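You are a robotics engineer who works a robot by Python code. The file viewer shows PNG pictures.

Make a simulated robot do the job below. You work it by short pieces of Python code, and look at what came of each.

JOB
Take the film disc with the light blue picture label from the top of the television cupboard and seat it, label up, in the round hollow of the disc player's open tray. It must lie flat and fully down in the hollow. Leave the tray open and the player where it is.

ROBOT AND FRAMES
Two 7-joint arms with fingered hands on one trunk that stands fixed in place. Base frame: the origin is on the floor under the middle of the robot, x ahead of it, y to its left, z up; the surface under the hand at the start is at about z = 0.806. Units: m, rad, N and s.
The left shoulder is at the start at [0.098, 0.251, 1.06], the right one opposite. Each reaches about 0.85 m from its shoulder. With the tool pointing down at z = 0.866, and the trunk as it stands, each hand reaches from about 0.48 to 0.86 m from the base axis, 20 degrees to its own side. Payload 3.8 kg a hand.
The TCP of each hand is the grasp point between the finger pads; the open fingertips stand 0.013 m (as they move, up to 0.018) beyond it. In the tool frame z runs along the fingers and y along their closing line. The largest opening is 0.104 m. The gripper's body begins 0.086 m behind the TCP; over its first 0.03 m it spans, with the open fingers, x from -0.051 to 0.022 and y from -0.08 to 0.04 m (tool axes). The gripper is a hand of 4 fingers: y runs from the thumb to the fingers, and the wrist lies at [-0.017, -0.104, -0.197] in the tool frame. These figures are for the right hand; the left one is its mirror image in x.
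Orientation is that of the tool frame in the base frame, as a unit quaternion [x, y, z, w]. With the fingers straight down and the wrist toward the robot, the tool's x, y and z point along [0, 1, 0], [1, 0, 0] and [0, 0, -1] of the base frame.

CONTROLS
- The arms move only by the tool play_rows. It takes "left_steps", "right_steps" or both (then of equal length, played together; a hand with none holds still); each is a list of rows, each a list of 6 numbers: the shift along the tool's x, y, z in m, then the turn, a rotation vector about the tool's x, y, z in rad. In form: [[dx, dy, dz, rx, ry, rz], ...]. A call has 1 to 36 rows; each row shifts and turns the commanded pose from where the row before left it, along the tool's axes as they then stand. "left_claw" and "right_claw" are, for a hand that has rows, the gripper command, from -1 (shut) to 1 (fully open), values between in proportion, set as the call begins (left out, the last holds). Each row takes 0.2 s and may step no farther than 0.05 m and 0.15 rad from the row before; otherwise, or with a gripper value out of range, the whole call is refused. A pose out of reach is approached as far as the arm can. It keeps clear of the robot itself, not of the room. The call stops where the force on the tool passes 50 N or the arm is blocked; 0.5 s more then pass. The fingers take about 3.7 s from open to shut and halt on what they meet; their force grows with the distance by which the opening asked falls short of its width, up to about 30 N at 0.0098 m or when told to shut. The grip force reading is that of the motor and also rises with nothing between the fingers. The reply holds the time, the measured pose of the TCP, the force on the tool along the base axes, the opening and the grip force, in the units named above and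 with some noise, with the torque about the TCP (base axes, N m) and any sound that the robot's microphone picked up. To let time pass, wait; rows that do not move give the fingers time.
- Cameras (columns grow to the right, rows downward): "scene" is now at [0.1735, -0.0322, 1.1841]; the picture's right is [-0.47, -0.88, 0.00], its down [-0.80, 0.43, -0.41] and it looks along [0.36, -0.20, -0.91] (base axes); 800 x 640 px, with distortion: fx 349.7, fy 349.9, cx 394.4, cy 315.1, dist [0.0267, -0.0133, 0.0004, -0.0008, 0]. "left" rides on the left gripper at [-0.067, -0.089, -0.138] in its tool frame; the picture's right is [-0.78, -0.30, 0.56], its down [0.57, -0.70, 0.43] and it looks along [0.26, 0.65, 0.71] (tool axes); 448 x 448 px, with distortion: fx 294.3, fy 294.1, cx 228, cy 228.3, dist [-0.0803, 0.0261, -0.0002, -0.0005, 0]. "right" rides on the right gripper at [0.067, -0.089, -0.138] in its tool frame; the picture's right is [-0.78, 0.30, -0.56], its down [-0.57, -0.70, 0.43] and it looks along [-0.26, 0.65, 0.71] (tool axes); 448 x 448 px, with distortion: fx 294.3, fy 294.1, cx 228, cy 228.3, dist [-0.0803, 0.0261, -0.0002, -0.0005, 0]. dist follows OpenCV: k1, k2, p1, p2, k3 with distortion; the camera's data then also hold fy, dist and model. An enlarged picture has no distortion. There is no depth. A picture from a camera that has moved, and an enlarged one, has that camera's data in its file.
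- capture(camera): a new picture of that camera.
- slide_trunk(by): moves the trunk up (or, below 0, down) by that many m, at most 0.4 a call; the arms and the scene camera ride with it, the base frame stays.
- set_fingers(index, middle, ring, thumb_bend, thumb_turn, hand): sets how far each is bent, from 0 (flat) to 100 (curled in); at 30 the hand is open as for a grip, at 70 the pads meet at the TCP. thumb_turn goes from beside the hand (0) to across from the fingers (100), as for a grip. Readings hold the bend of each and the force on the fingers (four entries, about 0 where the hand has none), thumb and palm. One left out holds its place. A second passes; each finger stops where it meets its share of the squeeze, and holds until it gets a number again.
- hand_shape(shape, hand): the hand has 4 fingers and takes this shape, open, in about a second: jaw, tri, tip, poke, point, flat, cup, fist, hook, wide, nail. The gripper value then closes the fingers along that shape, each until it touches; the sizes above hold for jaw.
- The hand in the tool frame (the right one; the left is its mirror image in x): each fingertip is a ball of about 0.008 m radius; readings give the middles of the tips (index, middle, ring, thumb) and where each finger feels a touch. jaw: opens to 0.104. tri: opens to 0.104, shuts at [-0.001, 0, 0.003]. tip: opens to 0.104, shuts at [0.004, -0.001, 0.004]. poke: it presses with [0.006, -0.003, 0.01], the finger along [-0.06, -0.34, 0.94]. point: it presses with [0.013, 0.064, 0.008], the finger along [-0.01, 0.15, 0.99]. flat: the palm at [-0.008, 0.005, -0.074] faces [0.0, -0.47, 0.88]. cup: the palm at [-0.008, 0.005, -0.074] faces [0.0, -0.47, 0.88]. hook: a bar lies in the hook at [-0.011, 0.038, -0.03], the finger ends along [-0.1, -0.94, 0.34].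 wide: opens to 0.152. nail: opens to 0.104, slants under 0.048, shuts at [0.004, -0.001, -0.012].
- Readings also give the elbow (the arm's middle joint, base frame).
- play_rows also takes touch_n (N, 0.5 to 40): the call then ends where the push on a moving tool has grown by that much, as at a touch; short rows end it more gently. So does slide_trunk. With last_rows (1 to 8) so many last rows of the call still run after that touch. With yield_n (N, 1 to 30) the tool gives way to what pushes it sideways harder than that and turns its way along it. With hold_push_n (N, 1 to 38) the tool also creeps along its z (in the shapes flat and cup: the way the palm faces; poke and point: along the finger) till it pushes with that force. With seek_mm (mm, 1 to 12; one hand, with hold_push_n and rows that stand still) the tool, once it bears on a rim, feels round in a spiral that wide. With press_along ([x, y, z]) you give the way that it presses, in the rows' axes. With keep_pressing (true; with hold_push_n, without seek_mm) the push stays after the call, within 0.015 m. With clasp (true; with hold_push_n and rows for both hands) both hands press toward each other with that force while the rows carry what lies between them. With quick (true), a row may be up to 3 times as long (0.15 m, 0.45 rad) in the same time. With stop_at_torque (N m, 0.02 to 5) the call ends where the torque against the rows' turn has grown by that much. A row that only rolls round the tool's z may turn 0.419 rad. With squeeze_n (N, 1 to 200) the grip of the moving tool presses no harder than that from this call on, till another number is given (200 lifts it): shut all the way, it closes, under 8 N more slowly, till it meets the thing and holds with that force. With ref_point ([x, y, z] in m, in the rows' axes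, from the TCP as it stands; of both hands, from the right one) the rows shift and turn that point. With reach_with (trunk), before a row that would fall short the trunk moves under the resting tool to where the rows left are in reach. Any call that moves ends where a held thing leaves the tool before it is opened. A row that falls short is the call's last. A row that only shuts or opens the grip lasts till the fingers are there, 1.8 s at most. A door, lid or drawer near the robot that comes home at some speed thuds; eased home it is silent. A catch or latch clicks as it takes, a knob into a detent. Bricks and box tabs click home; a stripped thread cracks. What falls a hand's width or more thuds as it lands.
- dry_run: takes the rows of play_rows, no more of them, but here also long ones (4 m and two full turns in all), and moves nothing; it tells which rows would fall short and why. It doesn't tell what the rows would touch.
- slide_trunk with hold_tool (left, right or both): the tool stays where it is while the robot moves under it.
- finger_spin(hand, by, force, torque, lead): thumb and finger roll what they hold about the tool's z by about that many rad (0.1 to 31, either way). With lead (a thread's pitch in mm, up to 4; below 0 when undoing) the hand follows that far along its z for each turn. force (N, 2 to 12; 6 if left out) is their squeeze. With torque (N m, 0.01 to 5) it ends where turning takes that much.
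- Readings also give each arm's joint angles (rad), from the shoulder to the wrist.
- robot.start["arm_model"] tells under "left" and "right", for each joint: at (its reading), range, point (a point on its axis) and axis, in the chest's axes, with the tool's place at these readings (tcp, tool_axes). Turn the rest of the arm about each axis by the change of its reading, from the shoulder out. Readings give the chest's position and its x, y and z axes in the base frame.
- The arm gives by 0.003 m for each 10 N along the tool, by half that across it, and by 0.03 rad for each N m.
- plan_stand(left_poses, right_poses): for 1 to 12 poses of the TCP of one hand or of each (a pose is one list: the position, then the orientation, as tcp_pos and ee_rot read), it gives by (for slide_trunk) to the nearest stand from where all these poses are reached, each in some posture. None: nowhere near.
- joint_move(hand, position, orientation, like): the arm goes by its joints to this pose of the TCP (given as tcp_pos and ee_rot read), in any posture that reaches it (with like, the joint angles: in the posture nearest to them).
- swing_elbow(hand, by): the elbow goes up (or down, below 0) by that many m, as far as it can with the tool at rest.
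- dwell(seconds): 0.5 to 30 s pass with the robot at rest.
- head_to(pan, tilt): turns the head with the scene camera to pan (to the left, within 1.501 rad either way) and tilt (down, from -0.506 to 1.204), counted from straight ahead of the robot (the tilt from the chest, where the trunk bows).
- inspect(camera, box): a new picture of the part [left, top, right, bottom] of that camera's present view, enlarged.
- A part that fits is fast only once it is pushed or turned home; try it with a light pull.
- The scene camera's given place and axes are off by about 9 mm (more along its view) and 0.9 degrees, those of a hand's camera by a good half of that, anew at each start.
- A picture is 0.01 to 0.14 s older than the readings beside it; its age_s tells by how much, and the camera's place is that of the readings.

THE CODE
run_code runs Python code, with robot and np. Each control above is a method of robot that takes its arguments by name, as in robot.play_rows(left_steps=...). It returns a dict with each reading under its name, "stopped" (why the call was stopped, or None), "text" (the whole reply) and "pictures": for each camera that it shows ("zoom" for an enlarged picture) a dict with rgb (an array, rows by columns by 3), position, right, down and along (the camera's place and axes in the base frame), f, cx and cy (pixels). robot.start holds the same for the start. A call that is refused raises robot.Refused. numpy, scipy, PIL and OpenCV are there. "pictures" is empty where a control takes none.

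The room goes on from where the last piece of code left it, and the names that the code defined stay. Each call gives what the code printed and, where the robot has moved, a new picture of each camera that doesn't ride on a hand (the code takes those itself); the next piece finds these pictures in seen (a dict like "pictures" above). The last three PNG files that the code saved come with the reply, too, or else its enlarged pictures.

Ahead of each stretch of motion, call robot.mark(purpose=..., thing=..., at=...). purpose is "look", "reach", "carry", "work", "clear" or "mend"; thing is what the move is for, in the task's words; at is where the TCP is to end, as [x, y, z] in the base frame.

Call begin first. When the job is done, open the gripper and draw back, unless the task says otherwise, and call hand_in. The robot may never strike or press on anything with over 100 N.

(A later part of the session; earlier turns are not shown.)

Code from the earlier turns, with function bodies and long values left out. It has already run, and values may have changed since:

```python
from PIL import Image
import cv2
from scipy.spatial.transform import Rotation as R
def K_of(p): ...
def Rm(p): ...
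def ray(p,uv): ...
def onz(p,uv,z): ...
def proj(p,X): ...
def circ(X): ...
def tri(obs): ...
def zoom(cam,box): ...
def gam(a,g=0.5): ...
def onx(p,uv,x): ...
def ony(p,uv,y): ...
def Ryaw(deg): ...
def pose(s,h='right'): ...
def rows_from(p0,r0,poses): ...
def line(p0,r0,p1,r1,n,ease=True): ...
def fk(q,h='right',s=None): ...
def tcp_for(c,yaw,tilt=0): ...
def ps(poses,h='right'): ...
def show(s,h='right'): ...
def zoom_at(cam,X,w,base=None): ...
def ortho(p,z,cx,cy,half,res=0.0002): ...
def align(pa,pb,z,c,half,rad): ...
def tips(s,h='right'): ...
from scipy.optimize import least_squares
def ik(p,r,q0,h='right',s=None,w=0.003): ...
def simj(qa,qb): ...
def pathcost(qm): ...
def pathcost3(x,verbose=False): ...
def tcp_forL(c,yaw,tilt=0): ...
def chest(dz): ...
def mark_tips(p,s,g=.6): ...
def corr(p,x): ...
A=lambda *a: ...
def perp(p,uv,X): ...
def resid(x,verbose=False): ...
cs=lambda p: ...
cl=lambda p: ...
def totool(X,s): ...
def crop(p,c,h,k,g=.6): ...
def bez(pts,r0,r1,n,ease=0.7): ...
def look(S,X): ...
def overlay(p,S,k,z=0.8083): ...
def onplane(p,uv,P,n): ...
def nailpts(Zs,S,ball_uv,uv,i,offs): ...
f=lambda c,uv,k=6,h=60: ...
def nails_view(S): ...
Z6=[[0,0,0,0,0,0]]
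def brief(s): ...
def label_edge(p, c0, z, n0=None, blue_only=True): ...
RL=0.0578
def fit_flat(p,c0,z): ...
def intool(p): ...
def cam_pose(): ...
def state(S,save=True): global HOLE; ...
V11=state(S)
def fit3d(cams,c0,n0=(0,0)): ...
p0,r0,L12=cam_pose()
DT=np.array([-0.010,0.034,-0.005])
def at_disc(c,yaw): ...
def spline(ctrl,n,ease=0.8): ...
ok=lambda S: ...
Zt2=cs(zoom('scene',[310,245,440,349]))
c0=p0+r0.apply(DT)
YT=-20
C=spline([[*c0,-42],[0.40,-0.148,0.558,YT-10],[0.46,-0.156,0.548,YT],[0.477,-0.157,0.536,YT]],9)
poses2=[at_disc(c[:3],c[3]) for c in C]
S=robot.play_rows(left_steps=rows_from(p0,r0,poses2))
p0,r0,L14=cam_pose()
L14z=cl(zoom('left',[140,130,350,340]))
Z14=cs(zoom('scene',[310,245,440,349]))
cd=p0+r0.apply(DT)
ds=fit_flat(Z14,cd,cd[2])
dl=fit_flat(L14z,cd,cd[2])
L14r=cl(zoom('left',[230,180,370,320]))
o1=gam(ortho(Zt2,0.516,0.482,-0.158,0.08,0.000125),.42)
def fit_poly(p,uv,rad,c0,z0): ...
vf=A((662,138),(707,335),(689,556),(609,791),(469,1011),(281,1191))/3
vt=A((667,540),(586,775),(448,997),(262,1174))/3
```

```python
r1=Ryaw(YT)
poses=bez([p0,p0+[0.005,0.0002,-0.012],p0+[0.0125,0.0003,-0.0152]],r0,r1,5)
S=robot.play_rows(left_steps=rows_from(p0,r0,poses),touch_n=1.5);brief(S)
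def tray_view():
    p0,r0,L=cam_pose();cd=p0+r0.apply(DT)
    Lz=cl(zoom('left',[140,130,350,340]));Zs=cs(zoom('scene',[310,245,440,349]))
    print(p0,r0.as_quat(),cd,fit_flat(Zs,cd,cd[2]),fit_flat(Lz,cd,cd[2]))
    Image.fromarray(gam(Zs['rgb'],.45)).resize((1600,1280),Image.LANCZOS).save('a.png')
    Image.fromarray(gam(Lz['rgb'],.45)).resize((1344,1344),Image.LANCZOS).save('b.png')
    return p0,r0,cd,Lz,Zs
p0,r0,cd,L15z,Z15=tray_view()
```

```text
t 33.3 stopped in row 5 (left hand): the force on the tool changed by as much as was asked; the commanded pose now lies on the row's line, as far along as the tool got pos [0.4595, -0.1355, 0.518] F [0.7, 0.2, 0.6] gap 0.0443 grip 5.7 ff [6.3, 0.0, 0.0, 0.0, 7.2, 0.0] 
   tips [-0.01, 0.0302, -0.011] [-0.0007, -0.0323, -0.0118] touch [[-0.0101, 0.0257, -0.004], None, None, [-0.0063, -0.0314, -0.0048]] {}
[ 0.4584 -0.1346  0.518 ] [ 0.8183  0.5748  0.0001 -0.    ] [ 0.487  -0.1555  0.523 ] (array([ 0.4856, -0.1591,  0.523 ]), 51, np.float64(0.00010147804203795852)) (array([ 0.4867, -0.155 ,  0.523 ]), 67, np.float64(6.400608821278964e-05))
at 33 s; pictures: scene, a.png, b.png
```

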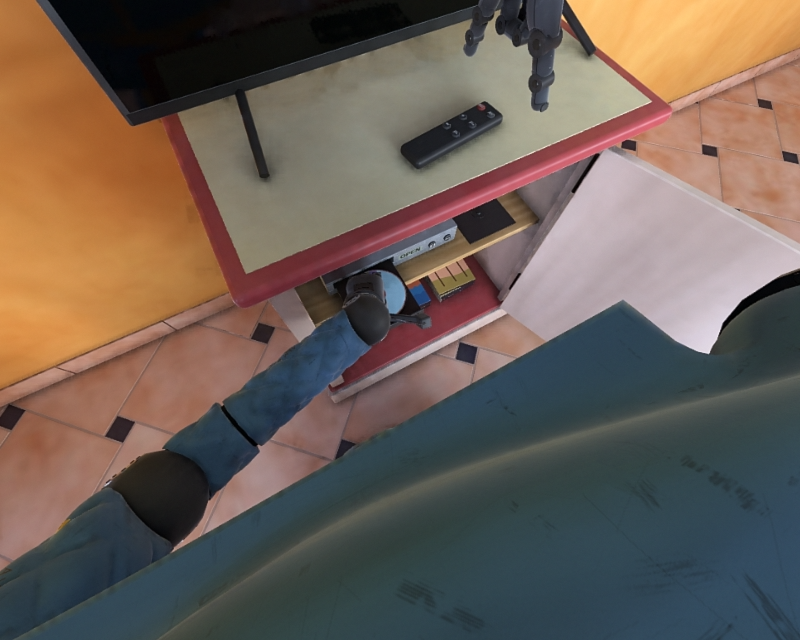

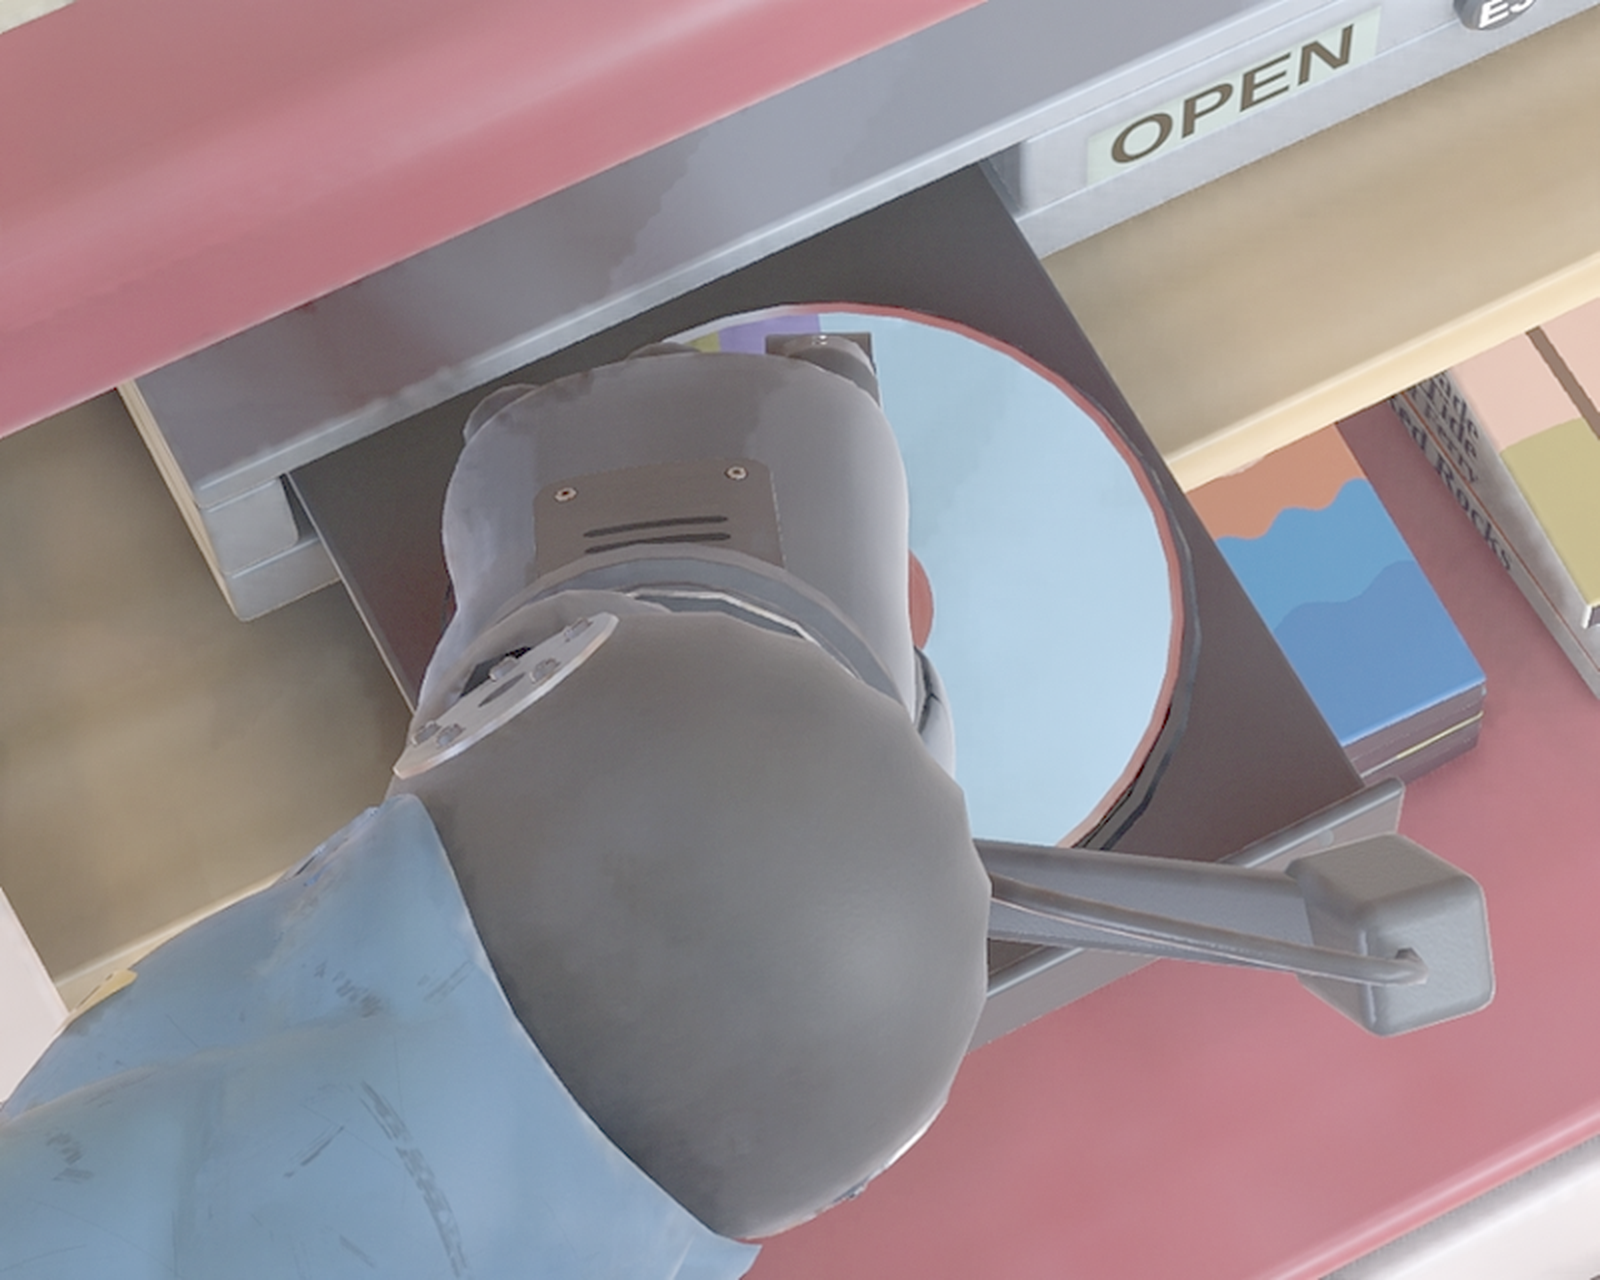

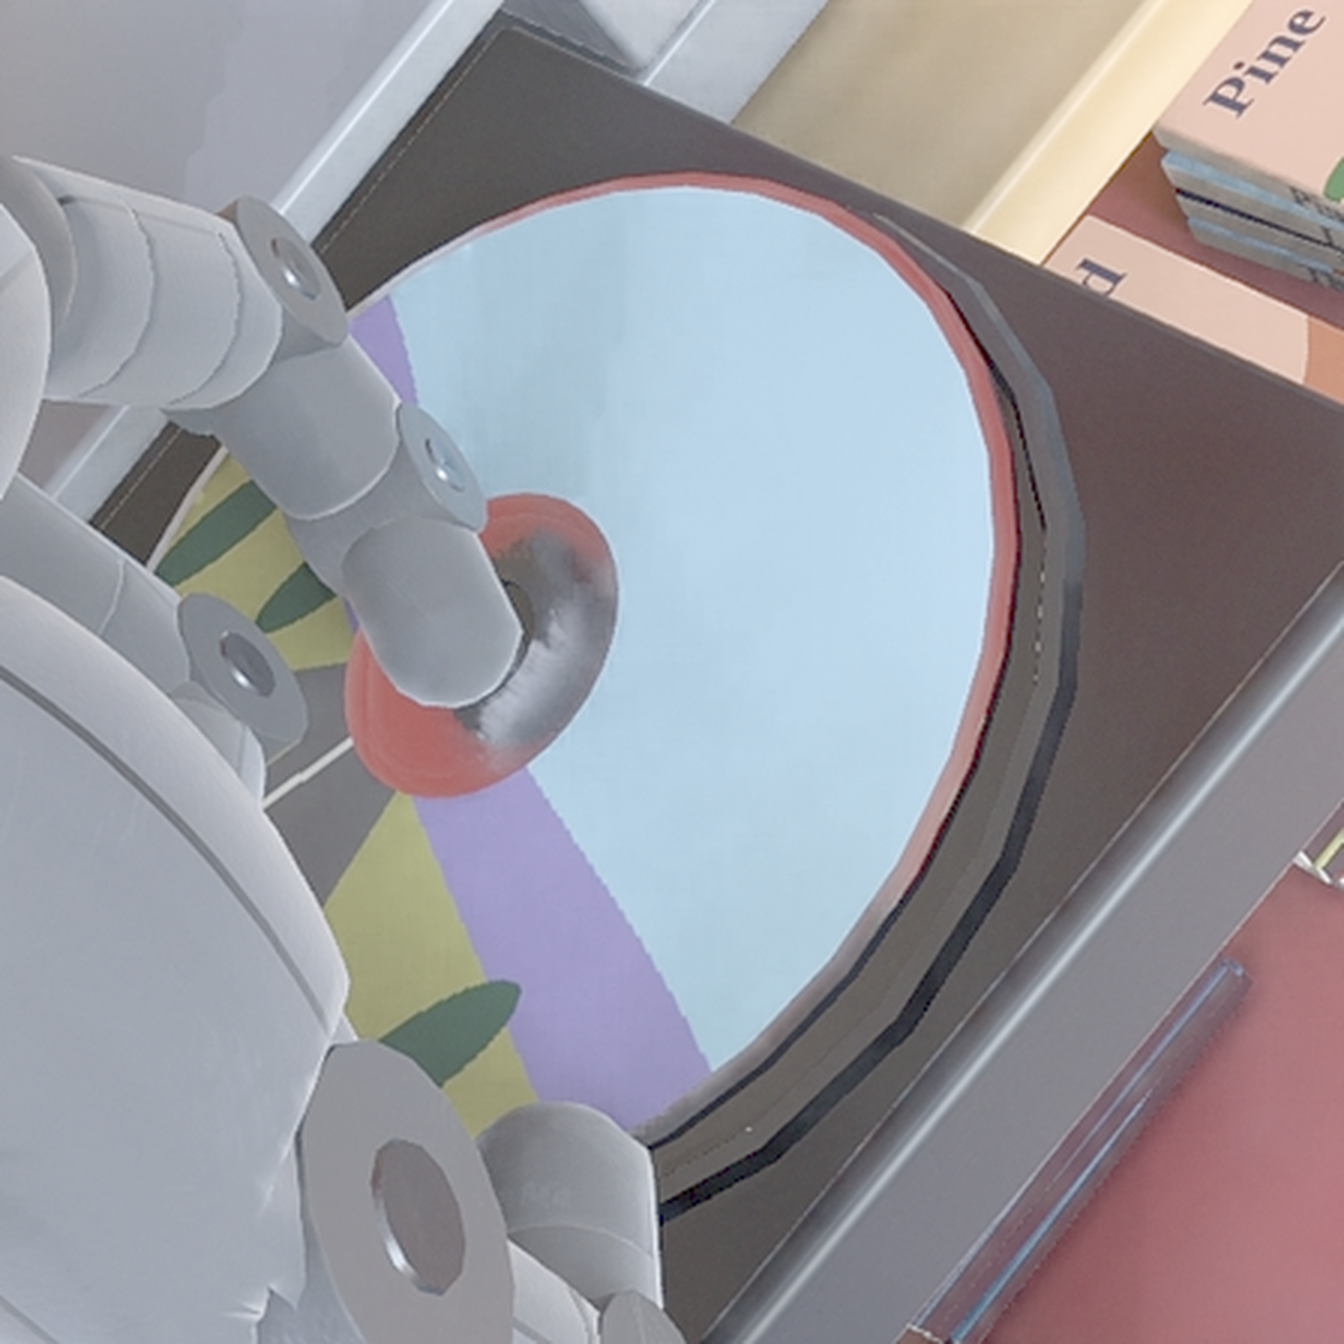

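```python
L15r=cl(zoom('left',[230,150,400,320]))
vf=A((981,281),(1052,386),(1087,529),(1075,699),(1014,874),(908,1030),(773,1158))/3
RF=fit_poly(L15z,vf,0.065,(0.49,-0.156),0.511);print(RF)
for z in (0.51,0.512,0.514): print(z,circ(onz(L15z,vf,z))[:2],onz(L15z,A((660,88),(1340,400))/3,z)[:,1])
print('bezel',[(z,onz(L15z,A((1335,620),(745,1335))/3,z)[:,0],onz(L14z,A((1335,533),(685,1335))/3,z)[:,0]) for z in (0.52,0.525)])
for yaw in (-42,-46,-50):
    w=[at_disc(cd+[0,0,0.002],-20),at_disc([0.4895,-0.1556,0.524],yaw),at_disc([0.4895,-0.1556,0.512],yaw)]
    print(yaw,robot.dry_run(left_steps=rows_from(p0,r0,w))['text'].split('\n')[0])
    p,r=w[1];print('  wrist',p+r.apply([0.017,-0.104,-0.197]),'thumb knuckle',p+r.apply([[-0.009,-0.053,-0.0096],[-0.009,-0.063,-0.0196]]))
    q,e=ik(p,r,np.array(S['left_joint angles']),'left',S);print(fk(q,'left',S)[2][3:5])
Lw=robot.capture(camera='left')['pictures']['left']
Image.fromarray(gam(L15r['rgb'],.42)).resize((1344,1344),Image.LANCZOS).save('b.png')
```

```text
(array([ 0.4898, -0.1553,  0.5118, -0.0032]), array([-105., -120., -135., -150., -165.,  180.,  165.]), np.float64(1.7211544843976299))
0.51 (array([ 0.4911, -0.1555]), np.float64(0.06532127285864636)) [-0.2235 -0.2232]
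0.512 (array([ 0.4891, -0.1557]), np.float64(0.06444131323244653)) [-0.2227 -0.2225]
0.514 (array([ 0.4872, -0.1558]), np.float64(0.06356135360624883)) [-0.2219 -0.2217]
bezel [(0.52, array([0.4147, 0.4144]), array([0.4153, 0.4139])), (0.525, array([0.4123, 0.4119]), array([0.4126, 0.4113]))]
-42 every row is in reach
  wrist [ 0.405  -0.0432  0.716 ] thumb knuckle [[ 0.4255 -0.0966  0.5286]
 [ 0.4181 -0.09    0.5386]]
[[0.299  0.2254 0.7946]
 [0.3435 0.1461 0.7536]]
-46 every row is in reach
  wrist [ 0.4131 -0.0376  0.716 ] thumb knuckle [[ 0.4298 -0.0923  0.5286]
 [ 0.4228 -0.0851  0.5386]]
[[0.3063 0.2291 0.8001]
 [0.3516 0.1508 0.7579]]
-50 every row is in reach
  wrist [ 0.4215 -0.0325  0.716 ] thumb knuckle [[ 0.4343 -0.0883  0.5286]
 [ 0.4279 -0.0807  0.5386]]
[[0.3135 0.2317 0.806 ]
 [0.3596 0.1547 0.7625]]
at 33 s; pictures: scene, b.png
```

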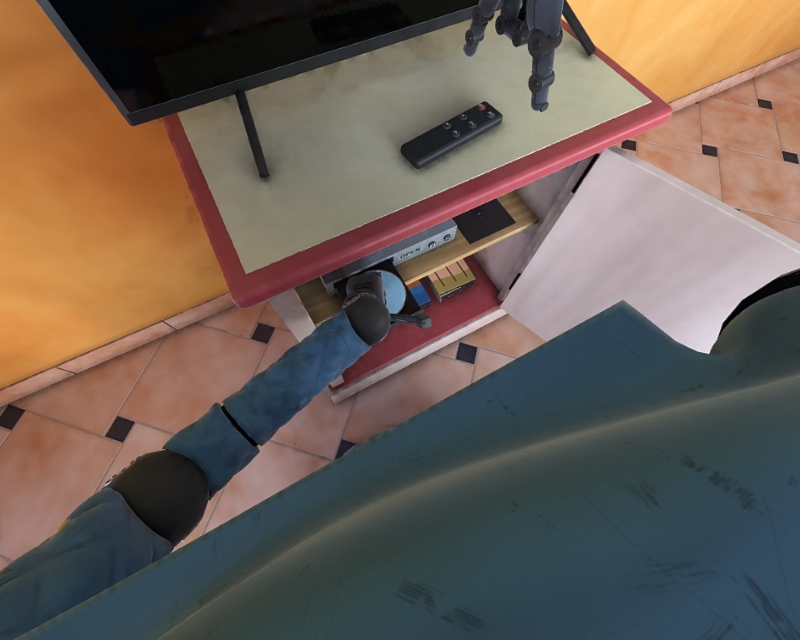

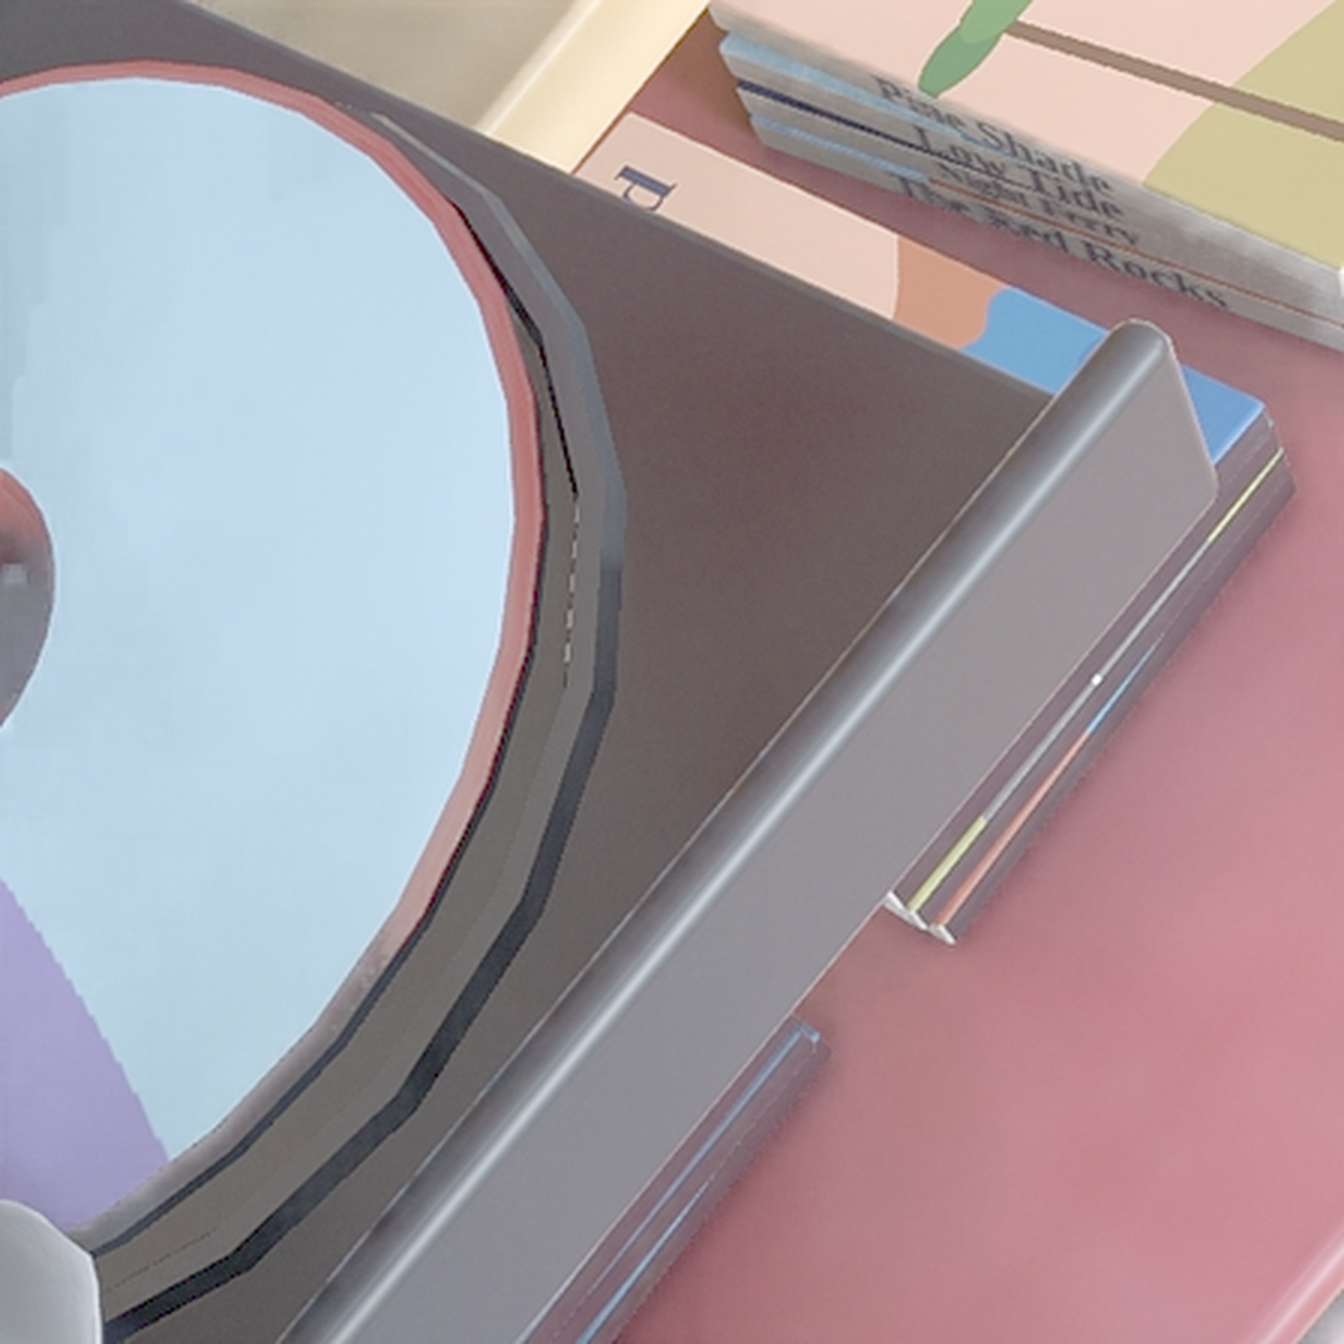

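```python
print(S['left_elbow'],S['left_joint angles'])
Pn=cs(robot.capture(camera='scene')['pictures']['scene'])
pts=fk(np.array(S['left_joint angles']),'left',S)[2];print(pts[3:6])
def slabdist(a,b):
    X=a+(b-a)*np.linspace(0,1,50)[:,None]
    d=np.maximum(np.maximum(np.array([0.417,-0.66,0.776])-X,X-np.array([0.8,0.053,0.806])),0);d=np.linalg.norm(d,axis=1);return round(d.min(),4),X[d.argmin()]
print('now',slabdist(pts[3],pts[5]),slabdist(pts[4],pts[5]))
for yaw,z in ((-35,0.524),(-43,0.523),(-43,0.517)):
    p,r=at_disc([0.4897,-0.1554,z],yaw);q,e=ik(p,r,np.array(S['left_joint angles']),'left',S);t=fk(q,'left',S)[2];print(yaw,z,slabdist(t[3],t[5]),slabdist(t[4],t[5]))
Za=cs(zoom('scene',[80,260,420,532]));im=Za['rgb'].copy()
for a,b,c in ((3,5,(255,0,0)),(4,5,(0,255,0))):
    u=proj(Za,pts[[a,b]]).astype(int);cv2.line(im,tuple(map(int,u[0])),tuple(map(int,u[1])),c,1)
Image.fromarray(im).save('a.png');print('mm/px',1000*((pts[5]-Za['position'])@Za['along'])/Za['f'])
```

```text
[0.2632, 0.1884, 0.7768] [0.73, -0.094, -1.347, 1.234, -0.093, -1.101, 1.086]
[[ 0.2621  0.1912  0.775 ]
 [ 0.3029  0.1078  0.7384]
 [ 0.3639 -0.0839  0.7161]]
now (np.float64(0.0801), array([ 0.3639, -0.0839,  0.7161])) (np.float64(0.0801), array([ 0.3639, -0.0839,  0.7161]))
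-35 0.524 (np.float64(0.0643), array([ 0.3809, -0.0264,  0.7228])) (np.float64(0.0654), array([ 0.3866, -0.0386,  0.7181]))
-43 0.523 (np.float64(0.055), array([0.3829, 0.0187, 0.7328])) (np.float64(0.0572), array([0.3855, 0.0241, 0.7283]))
-43 0.517 (np.float64(0.059), array([0.3804, 0.0236, 0.7297])) (np.float64(0.0612), array([0.3826, 0.0313, 0.7254]))
mm/px 0.5920260120882285
at 33 s; pictures: a.png
```

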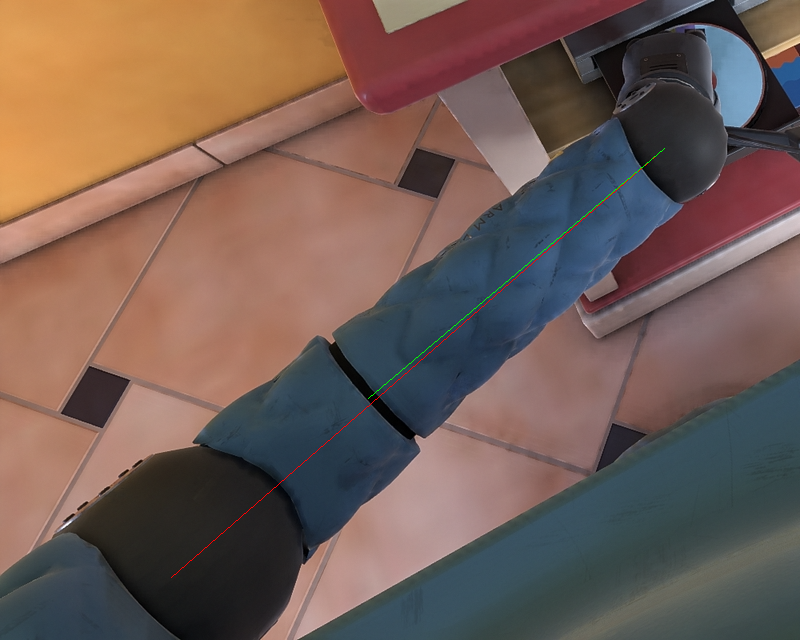

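```python
Lnow=cl(robot.capture(camera='left')['pictures']['left'])
for n,L in (('table',V11[1]),('lifted',L12),('now',Lnow)):
    Lt=intool(L);uv=label_edge(Lt,DT,DT[2]);X=onz(Lt,uv,DT[2])-DT
    a=np.degrees(np.arctan2(X[:,1],X[:,0]))%360;e=(np.linalg.norm(X[:,:2],axis=1)-RL)*1000
    print(n,[(b,round(float(np.median(e[(a>=b)&(a<b+30)])),2)) for b in range(90,250,30) if ((a>=b)&(a<b+30)).any()])
cd_now=fit_flat(L15z,cd,cd[2])[0];DTn=r0.inv().apply(cd_now-p0);print(DTn)
KT=np.array([-0.008,-0.048,-0.0075])
r1=R.from_rotvec([0,0.063,0])*r0
p1=np.array([0.4899,-0.1554,0])-r1.apply(DTn);p1[2]=(p0+r0.apply(KT))[2]+0.0003-r1.apply(KT)[2]
print(p1-p0,'disc centre',p1+r1.apply(DTn),'wrist',p1+r1.apply([0.017,-0.104,-0.197]))
poses=bez([p0,(p0+p1)/2+[0,0,0.0015],p1],r0,r1,4)
print(robot.dry_run(left_steps=rows_from(p0,r0,poses))['text'])
```

```text
table [(90, 0.6), (120, 0.1), (150, -0.0), (180, -0.25), (210, -0.1), (240, 0.0)]
lifted [(90, -0.7), (120, -0.85), (150, -0.2), (180, -0.2), (210, 0.1), (240, 0.3)]
now [(90, 0.1), (120, -0.8), (150, -0.7), (180, -0.5), (210, -0.3), (240, 0.0)]
[-0.0096  0.0335 -0.005 ]
[ 0.003  -0.0004 -0.0027] disc centre [ 0.4899 -0.1554  0.5185] wrist [ 0.3819 -0.0838  0.7177]
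every row is in reach
left fingertips at the last pose, as now bent (base frame): [[0.486, -0.156, 0.523], [0.466, -0.126, 0.572], [0.471, -0.107, 0.577], [0.431, -0.127, 0.528]]
at 33 s; pictures: scene
```

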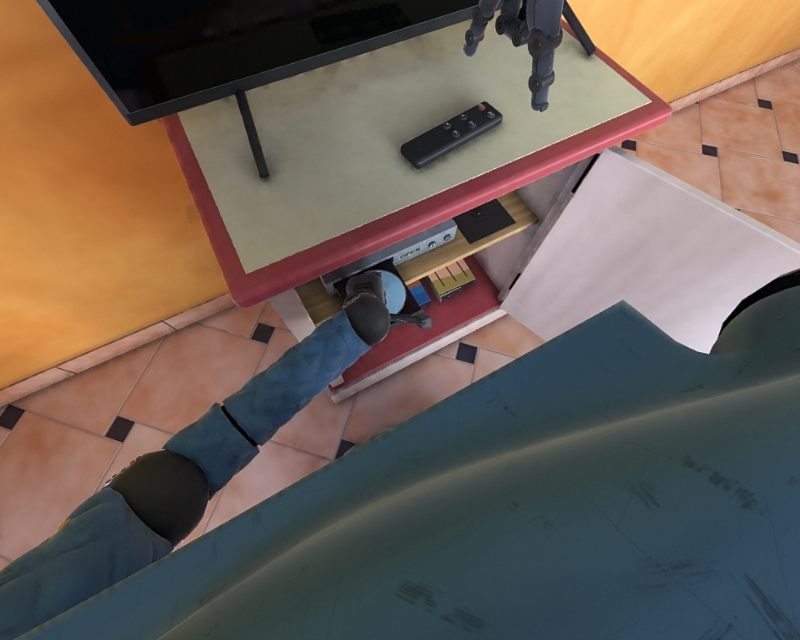

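```python
r1=R.from_rotvec([0,0.06,0])*r0
p1=np.array([0.4897,-0.1554,0])-r1.apply(DTn);p1[2]=(p0+r0.apply(KT))[2]+0.0004-r1.apply(KT)[2]
poses=bez([p0,(p0+p1)/2+[0,0,0.0015],p1],r0,r1,5)
S=robot.play_rows(left_steps=rows_from(p0,r0,poses),touch_n=2.5);brief(S);print(p1,r1.as_quat(),S['left_elbow'])
p0,r0,cd,L16z,Z16=tray_view()
```

```text
t 34.8 None pos [0.4627, -0.1359, 0.5133] F [-0.3, 0.3, 0.4] gap 0.0443 grip 6.2 ff [6.4, 0.0, 0.0, 0.0, 6.3, 0.0] 
   tips [-0.01, 0.0302, -0.011] [-0.0007, -0.0323, -0.0118] touch [[-0.0098, 0.0262, -0.0042], None, None, [-0.0055, -0.0276, -0.0038]] {}
[ 0.4612 -0.135   0.5155] [ 0.8179  0.5746 -0.0245 -0.0173] [0.2915, 0.194, 0.793]
[ 0.4613 -0.1373  0.5143] [ 0.8187  0.5736 -0.0217 -0.0159] [ 0.49   -0.1583  0.5177] (array([ 0.4876, -0.1593,  0.5177]), 48, np.float64(0.00036244476279684995)) (array([ 0.4905, -0.1573,  0.5177]), 66, np.float64(0.0007417601790663669))
at 35 s; pictures: scene, a.png, b.png
```

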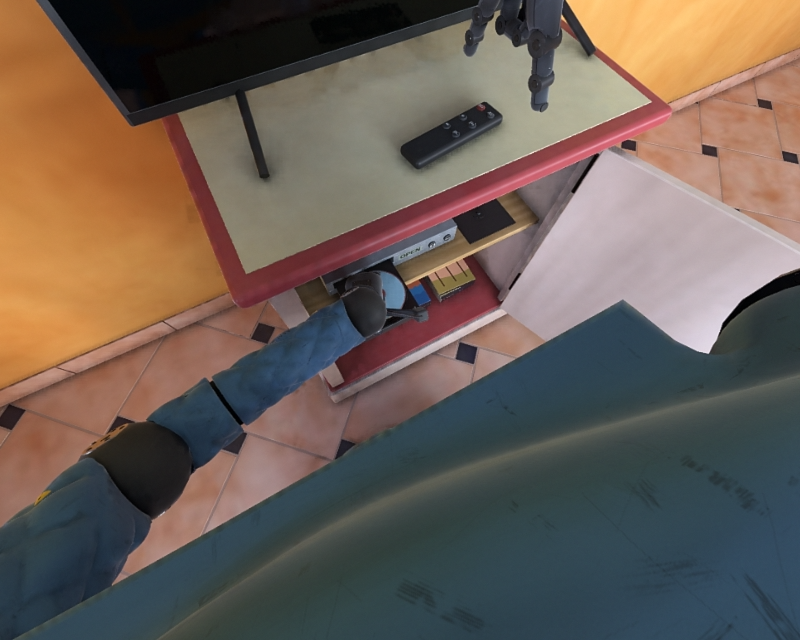

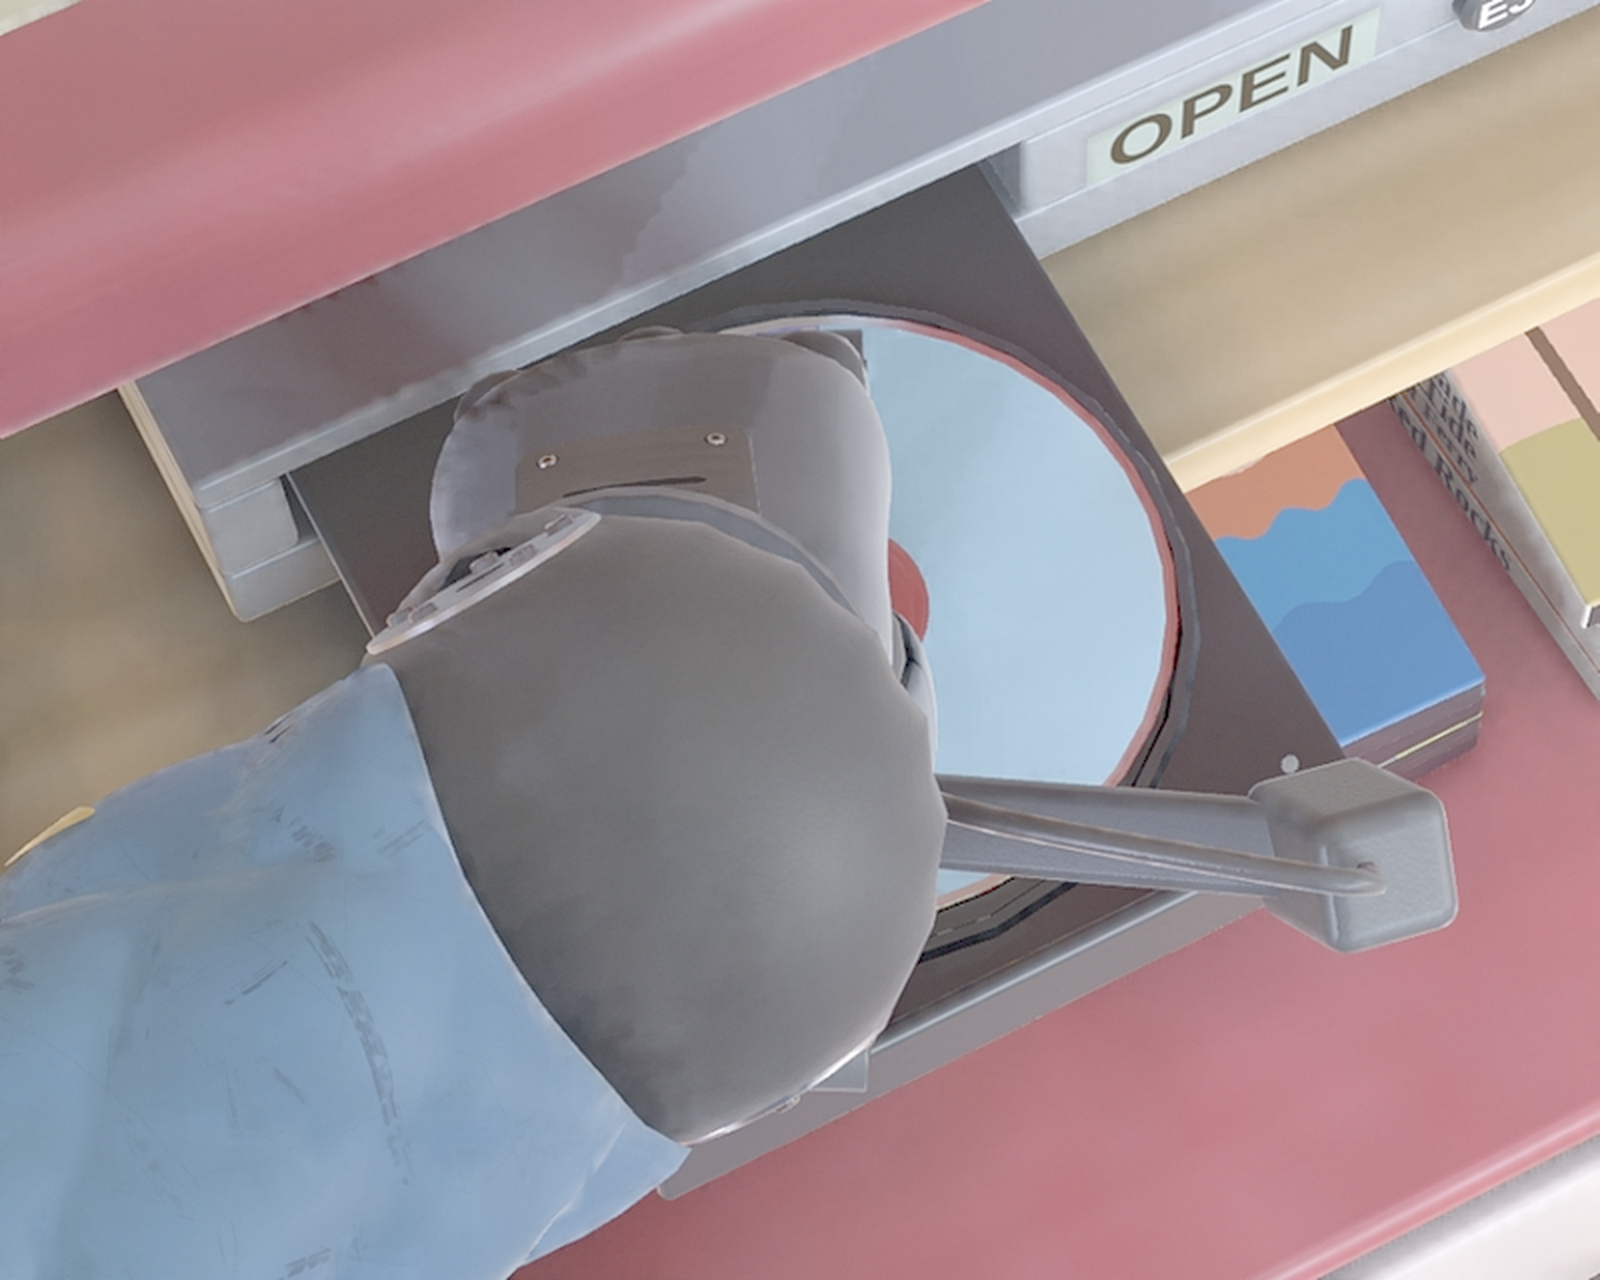

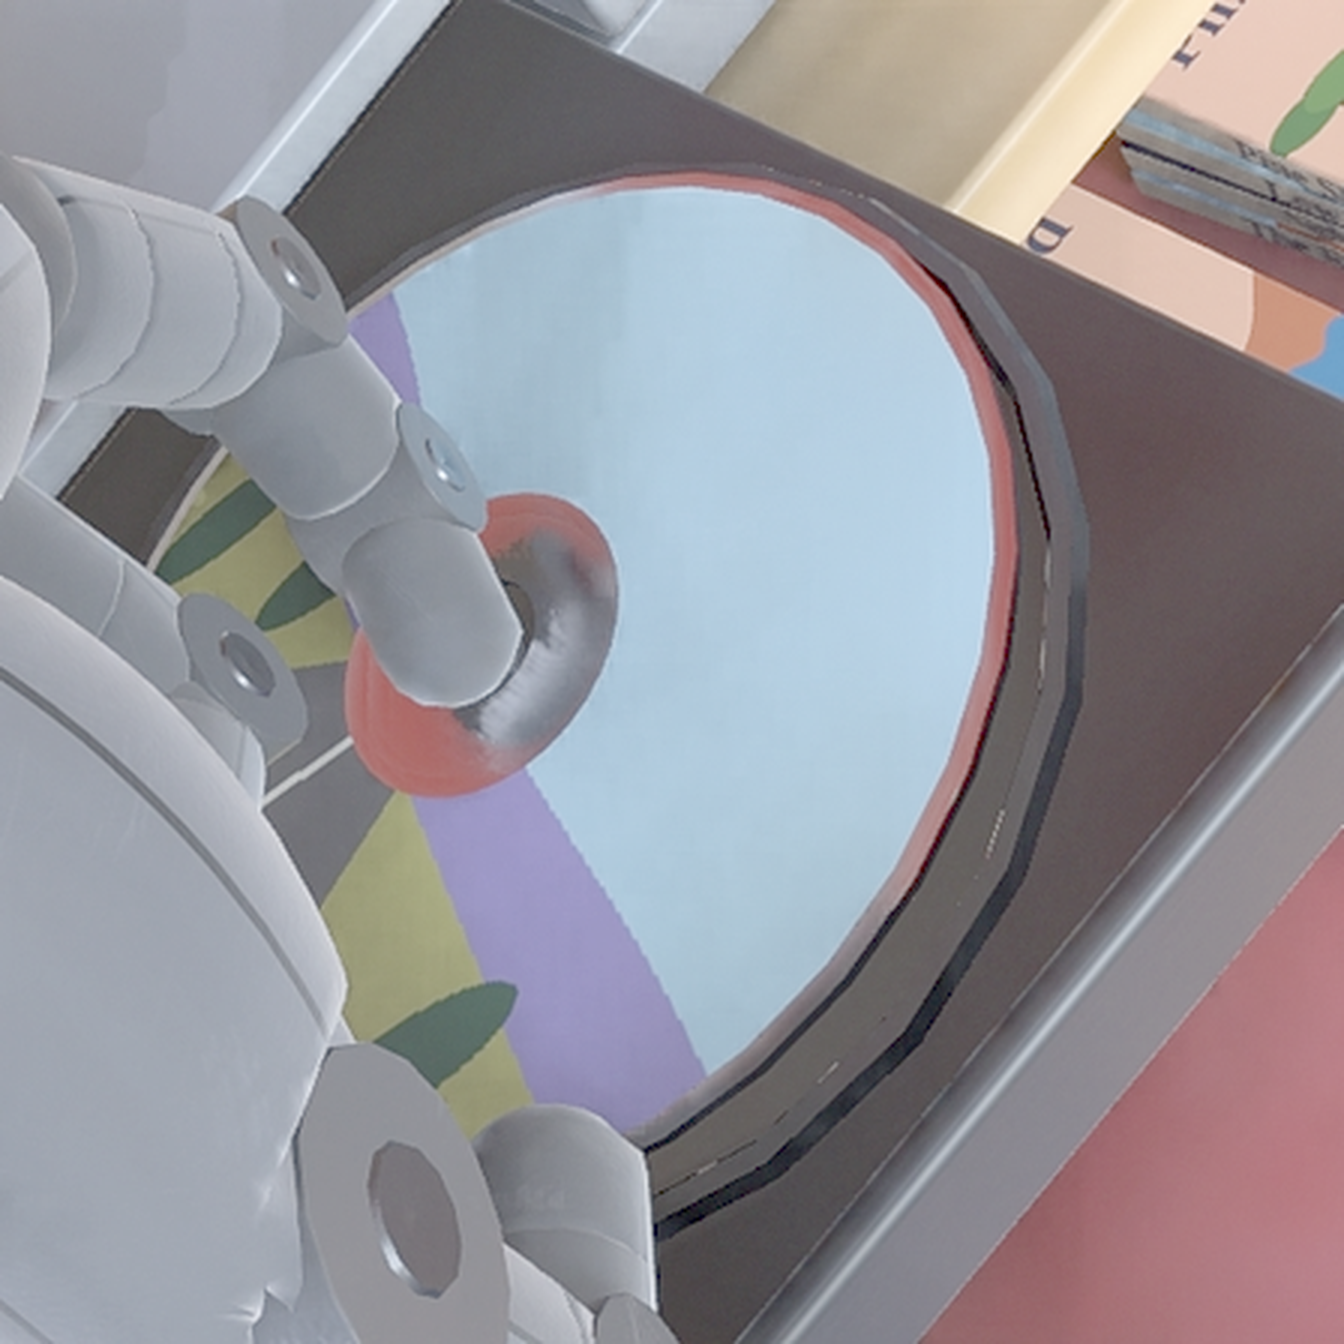

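```python
vf=A((978,272),(1051,382),(1090,531),(1080,706),(1020,888),(916,1046),(777,1176))/3
RF=fit_poly(L16z,vf,0.065,(0.49,-0.157),0.511);print(RF)
dc=p0+r0.apply(DTn);print('disc',dc,'disc - ring',dc-RF[0][:3])
uv=label_edge(Z16,dc,dc[2]);n=-r0.apply([0,0,1])
for z in (0.5175,0.5185):
    o=least_squares(lambda c:np.linalg.norm(onplane(Z16,uv,np.r_[c,z],n)-np.r_[c,z],axis=1)-RL,dc[:2],loss='soft_l1',f_scale=0.0002);print('scene disc',z,o.x)
vs=A((1190,535),(1200,618),(1190,707),(1152,795),(1000,932))/2
for z in (0.511,0.512):
    X=onz(Z16,vs,z);o=least_squares(lambda c:np.linalg.norm(X[:,:2]-c,axis=1)-0.065,dc[:2]);print('scene ring',z,o.x, onz(Zt2,proj(Zt2,[0.4849,-0.158,0.516]),z))
```

```text
(array([ 0.4903, -0.1574,  0.5112, -0.0033]), array([-105., -120., -135., -150., -165., -180.,  165.]), np.float64(2.133695583951237))
disc [ 0.4897 -0.1578  0.5178] disc - ring [-0.0006 -0.0004  0.0065]
scene disc 0.5175 [ 0.4882 -0.1597]
scene disc 0.5185 [ 0.4878 -0.1594]
scene ring 0.511 [ 0.4894 -0.1602] [[ 0.4872 -0.159   0.511 ]]
scene ring 0.512 [ 0.4891 -0.1599] [[ 0.4868 -0.1588  0.512 ]]
at 35 s; pictures: none, as the robot has not moved
```

```python
robot.mark(purpose='clear',thing='film disc with the light blue picture label',at=[0.33,-0.05,0.58])
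S=robot.play_rows(left_steps=Z6*2,left_claw=-0.03);brief(S);print([l for l in S['text'].split('\n') if not l.startswith(('left','right'))])
p0,r0,cd,L17z,Z17=tray_view()
```

```text
t 36.2 None pos [0.4631, -0.1361, 0.5134] F [2.2, 0.7, 1.3] gap 0.0512 grip 0.1 ff [0.0, 0.1, 0.1, 0.0, 2.1, 0.0] 
   tips [-0.0105, 0.0318, -0.0088] [-0.0008, -0.035, -0.0114] touch [None, None, None, [-0.0009, -0.0506, -0.0091]] {}
['time: 36.2', 'trunk travel left (down, up): [-0.204, 0.552]', 'chest position: [0.0854, -0.002, 1.0532]', 'chest axes: [[0.975, 0.0004, -0.2221], [0.0, 1.0, 0.0016], [0.2221, -0.0016, 0.975]]', 'head pan, tilt: [-0.494, 1.141]']
[ 0.46   -0.1357  0.5158] [ 0.8186  0.5737 -0.0225 -0.0185] [ 0.4888 -0.1567  0.519 ] (array([ 0.4852, -0.1583,  0.519 ]), 46, np.float64(0.00016114172537821936)) (array([ 0.4846, -0.1546,  0.519 ]), 65, np.float64(0.00043419828390539594))
at 36 s; pictures: scene, a.png, b.png
```

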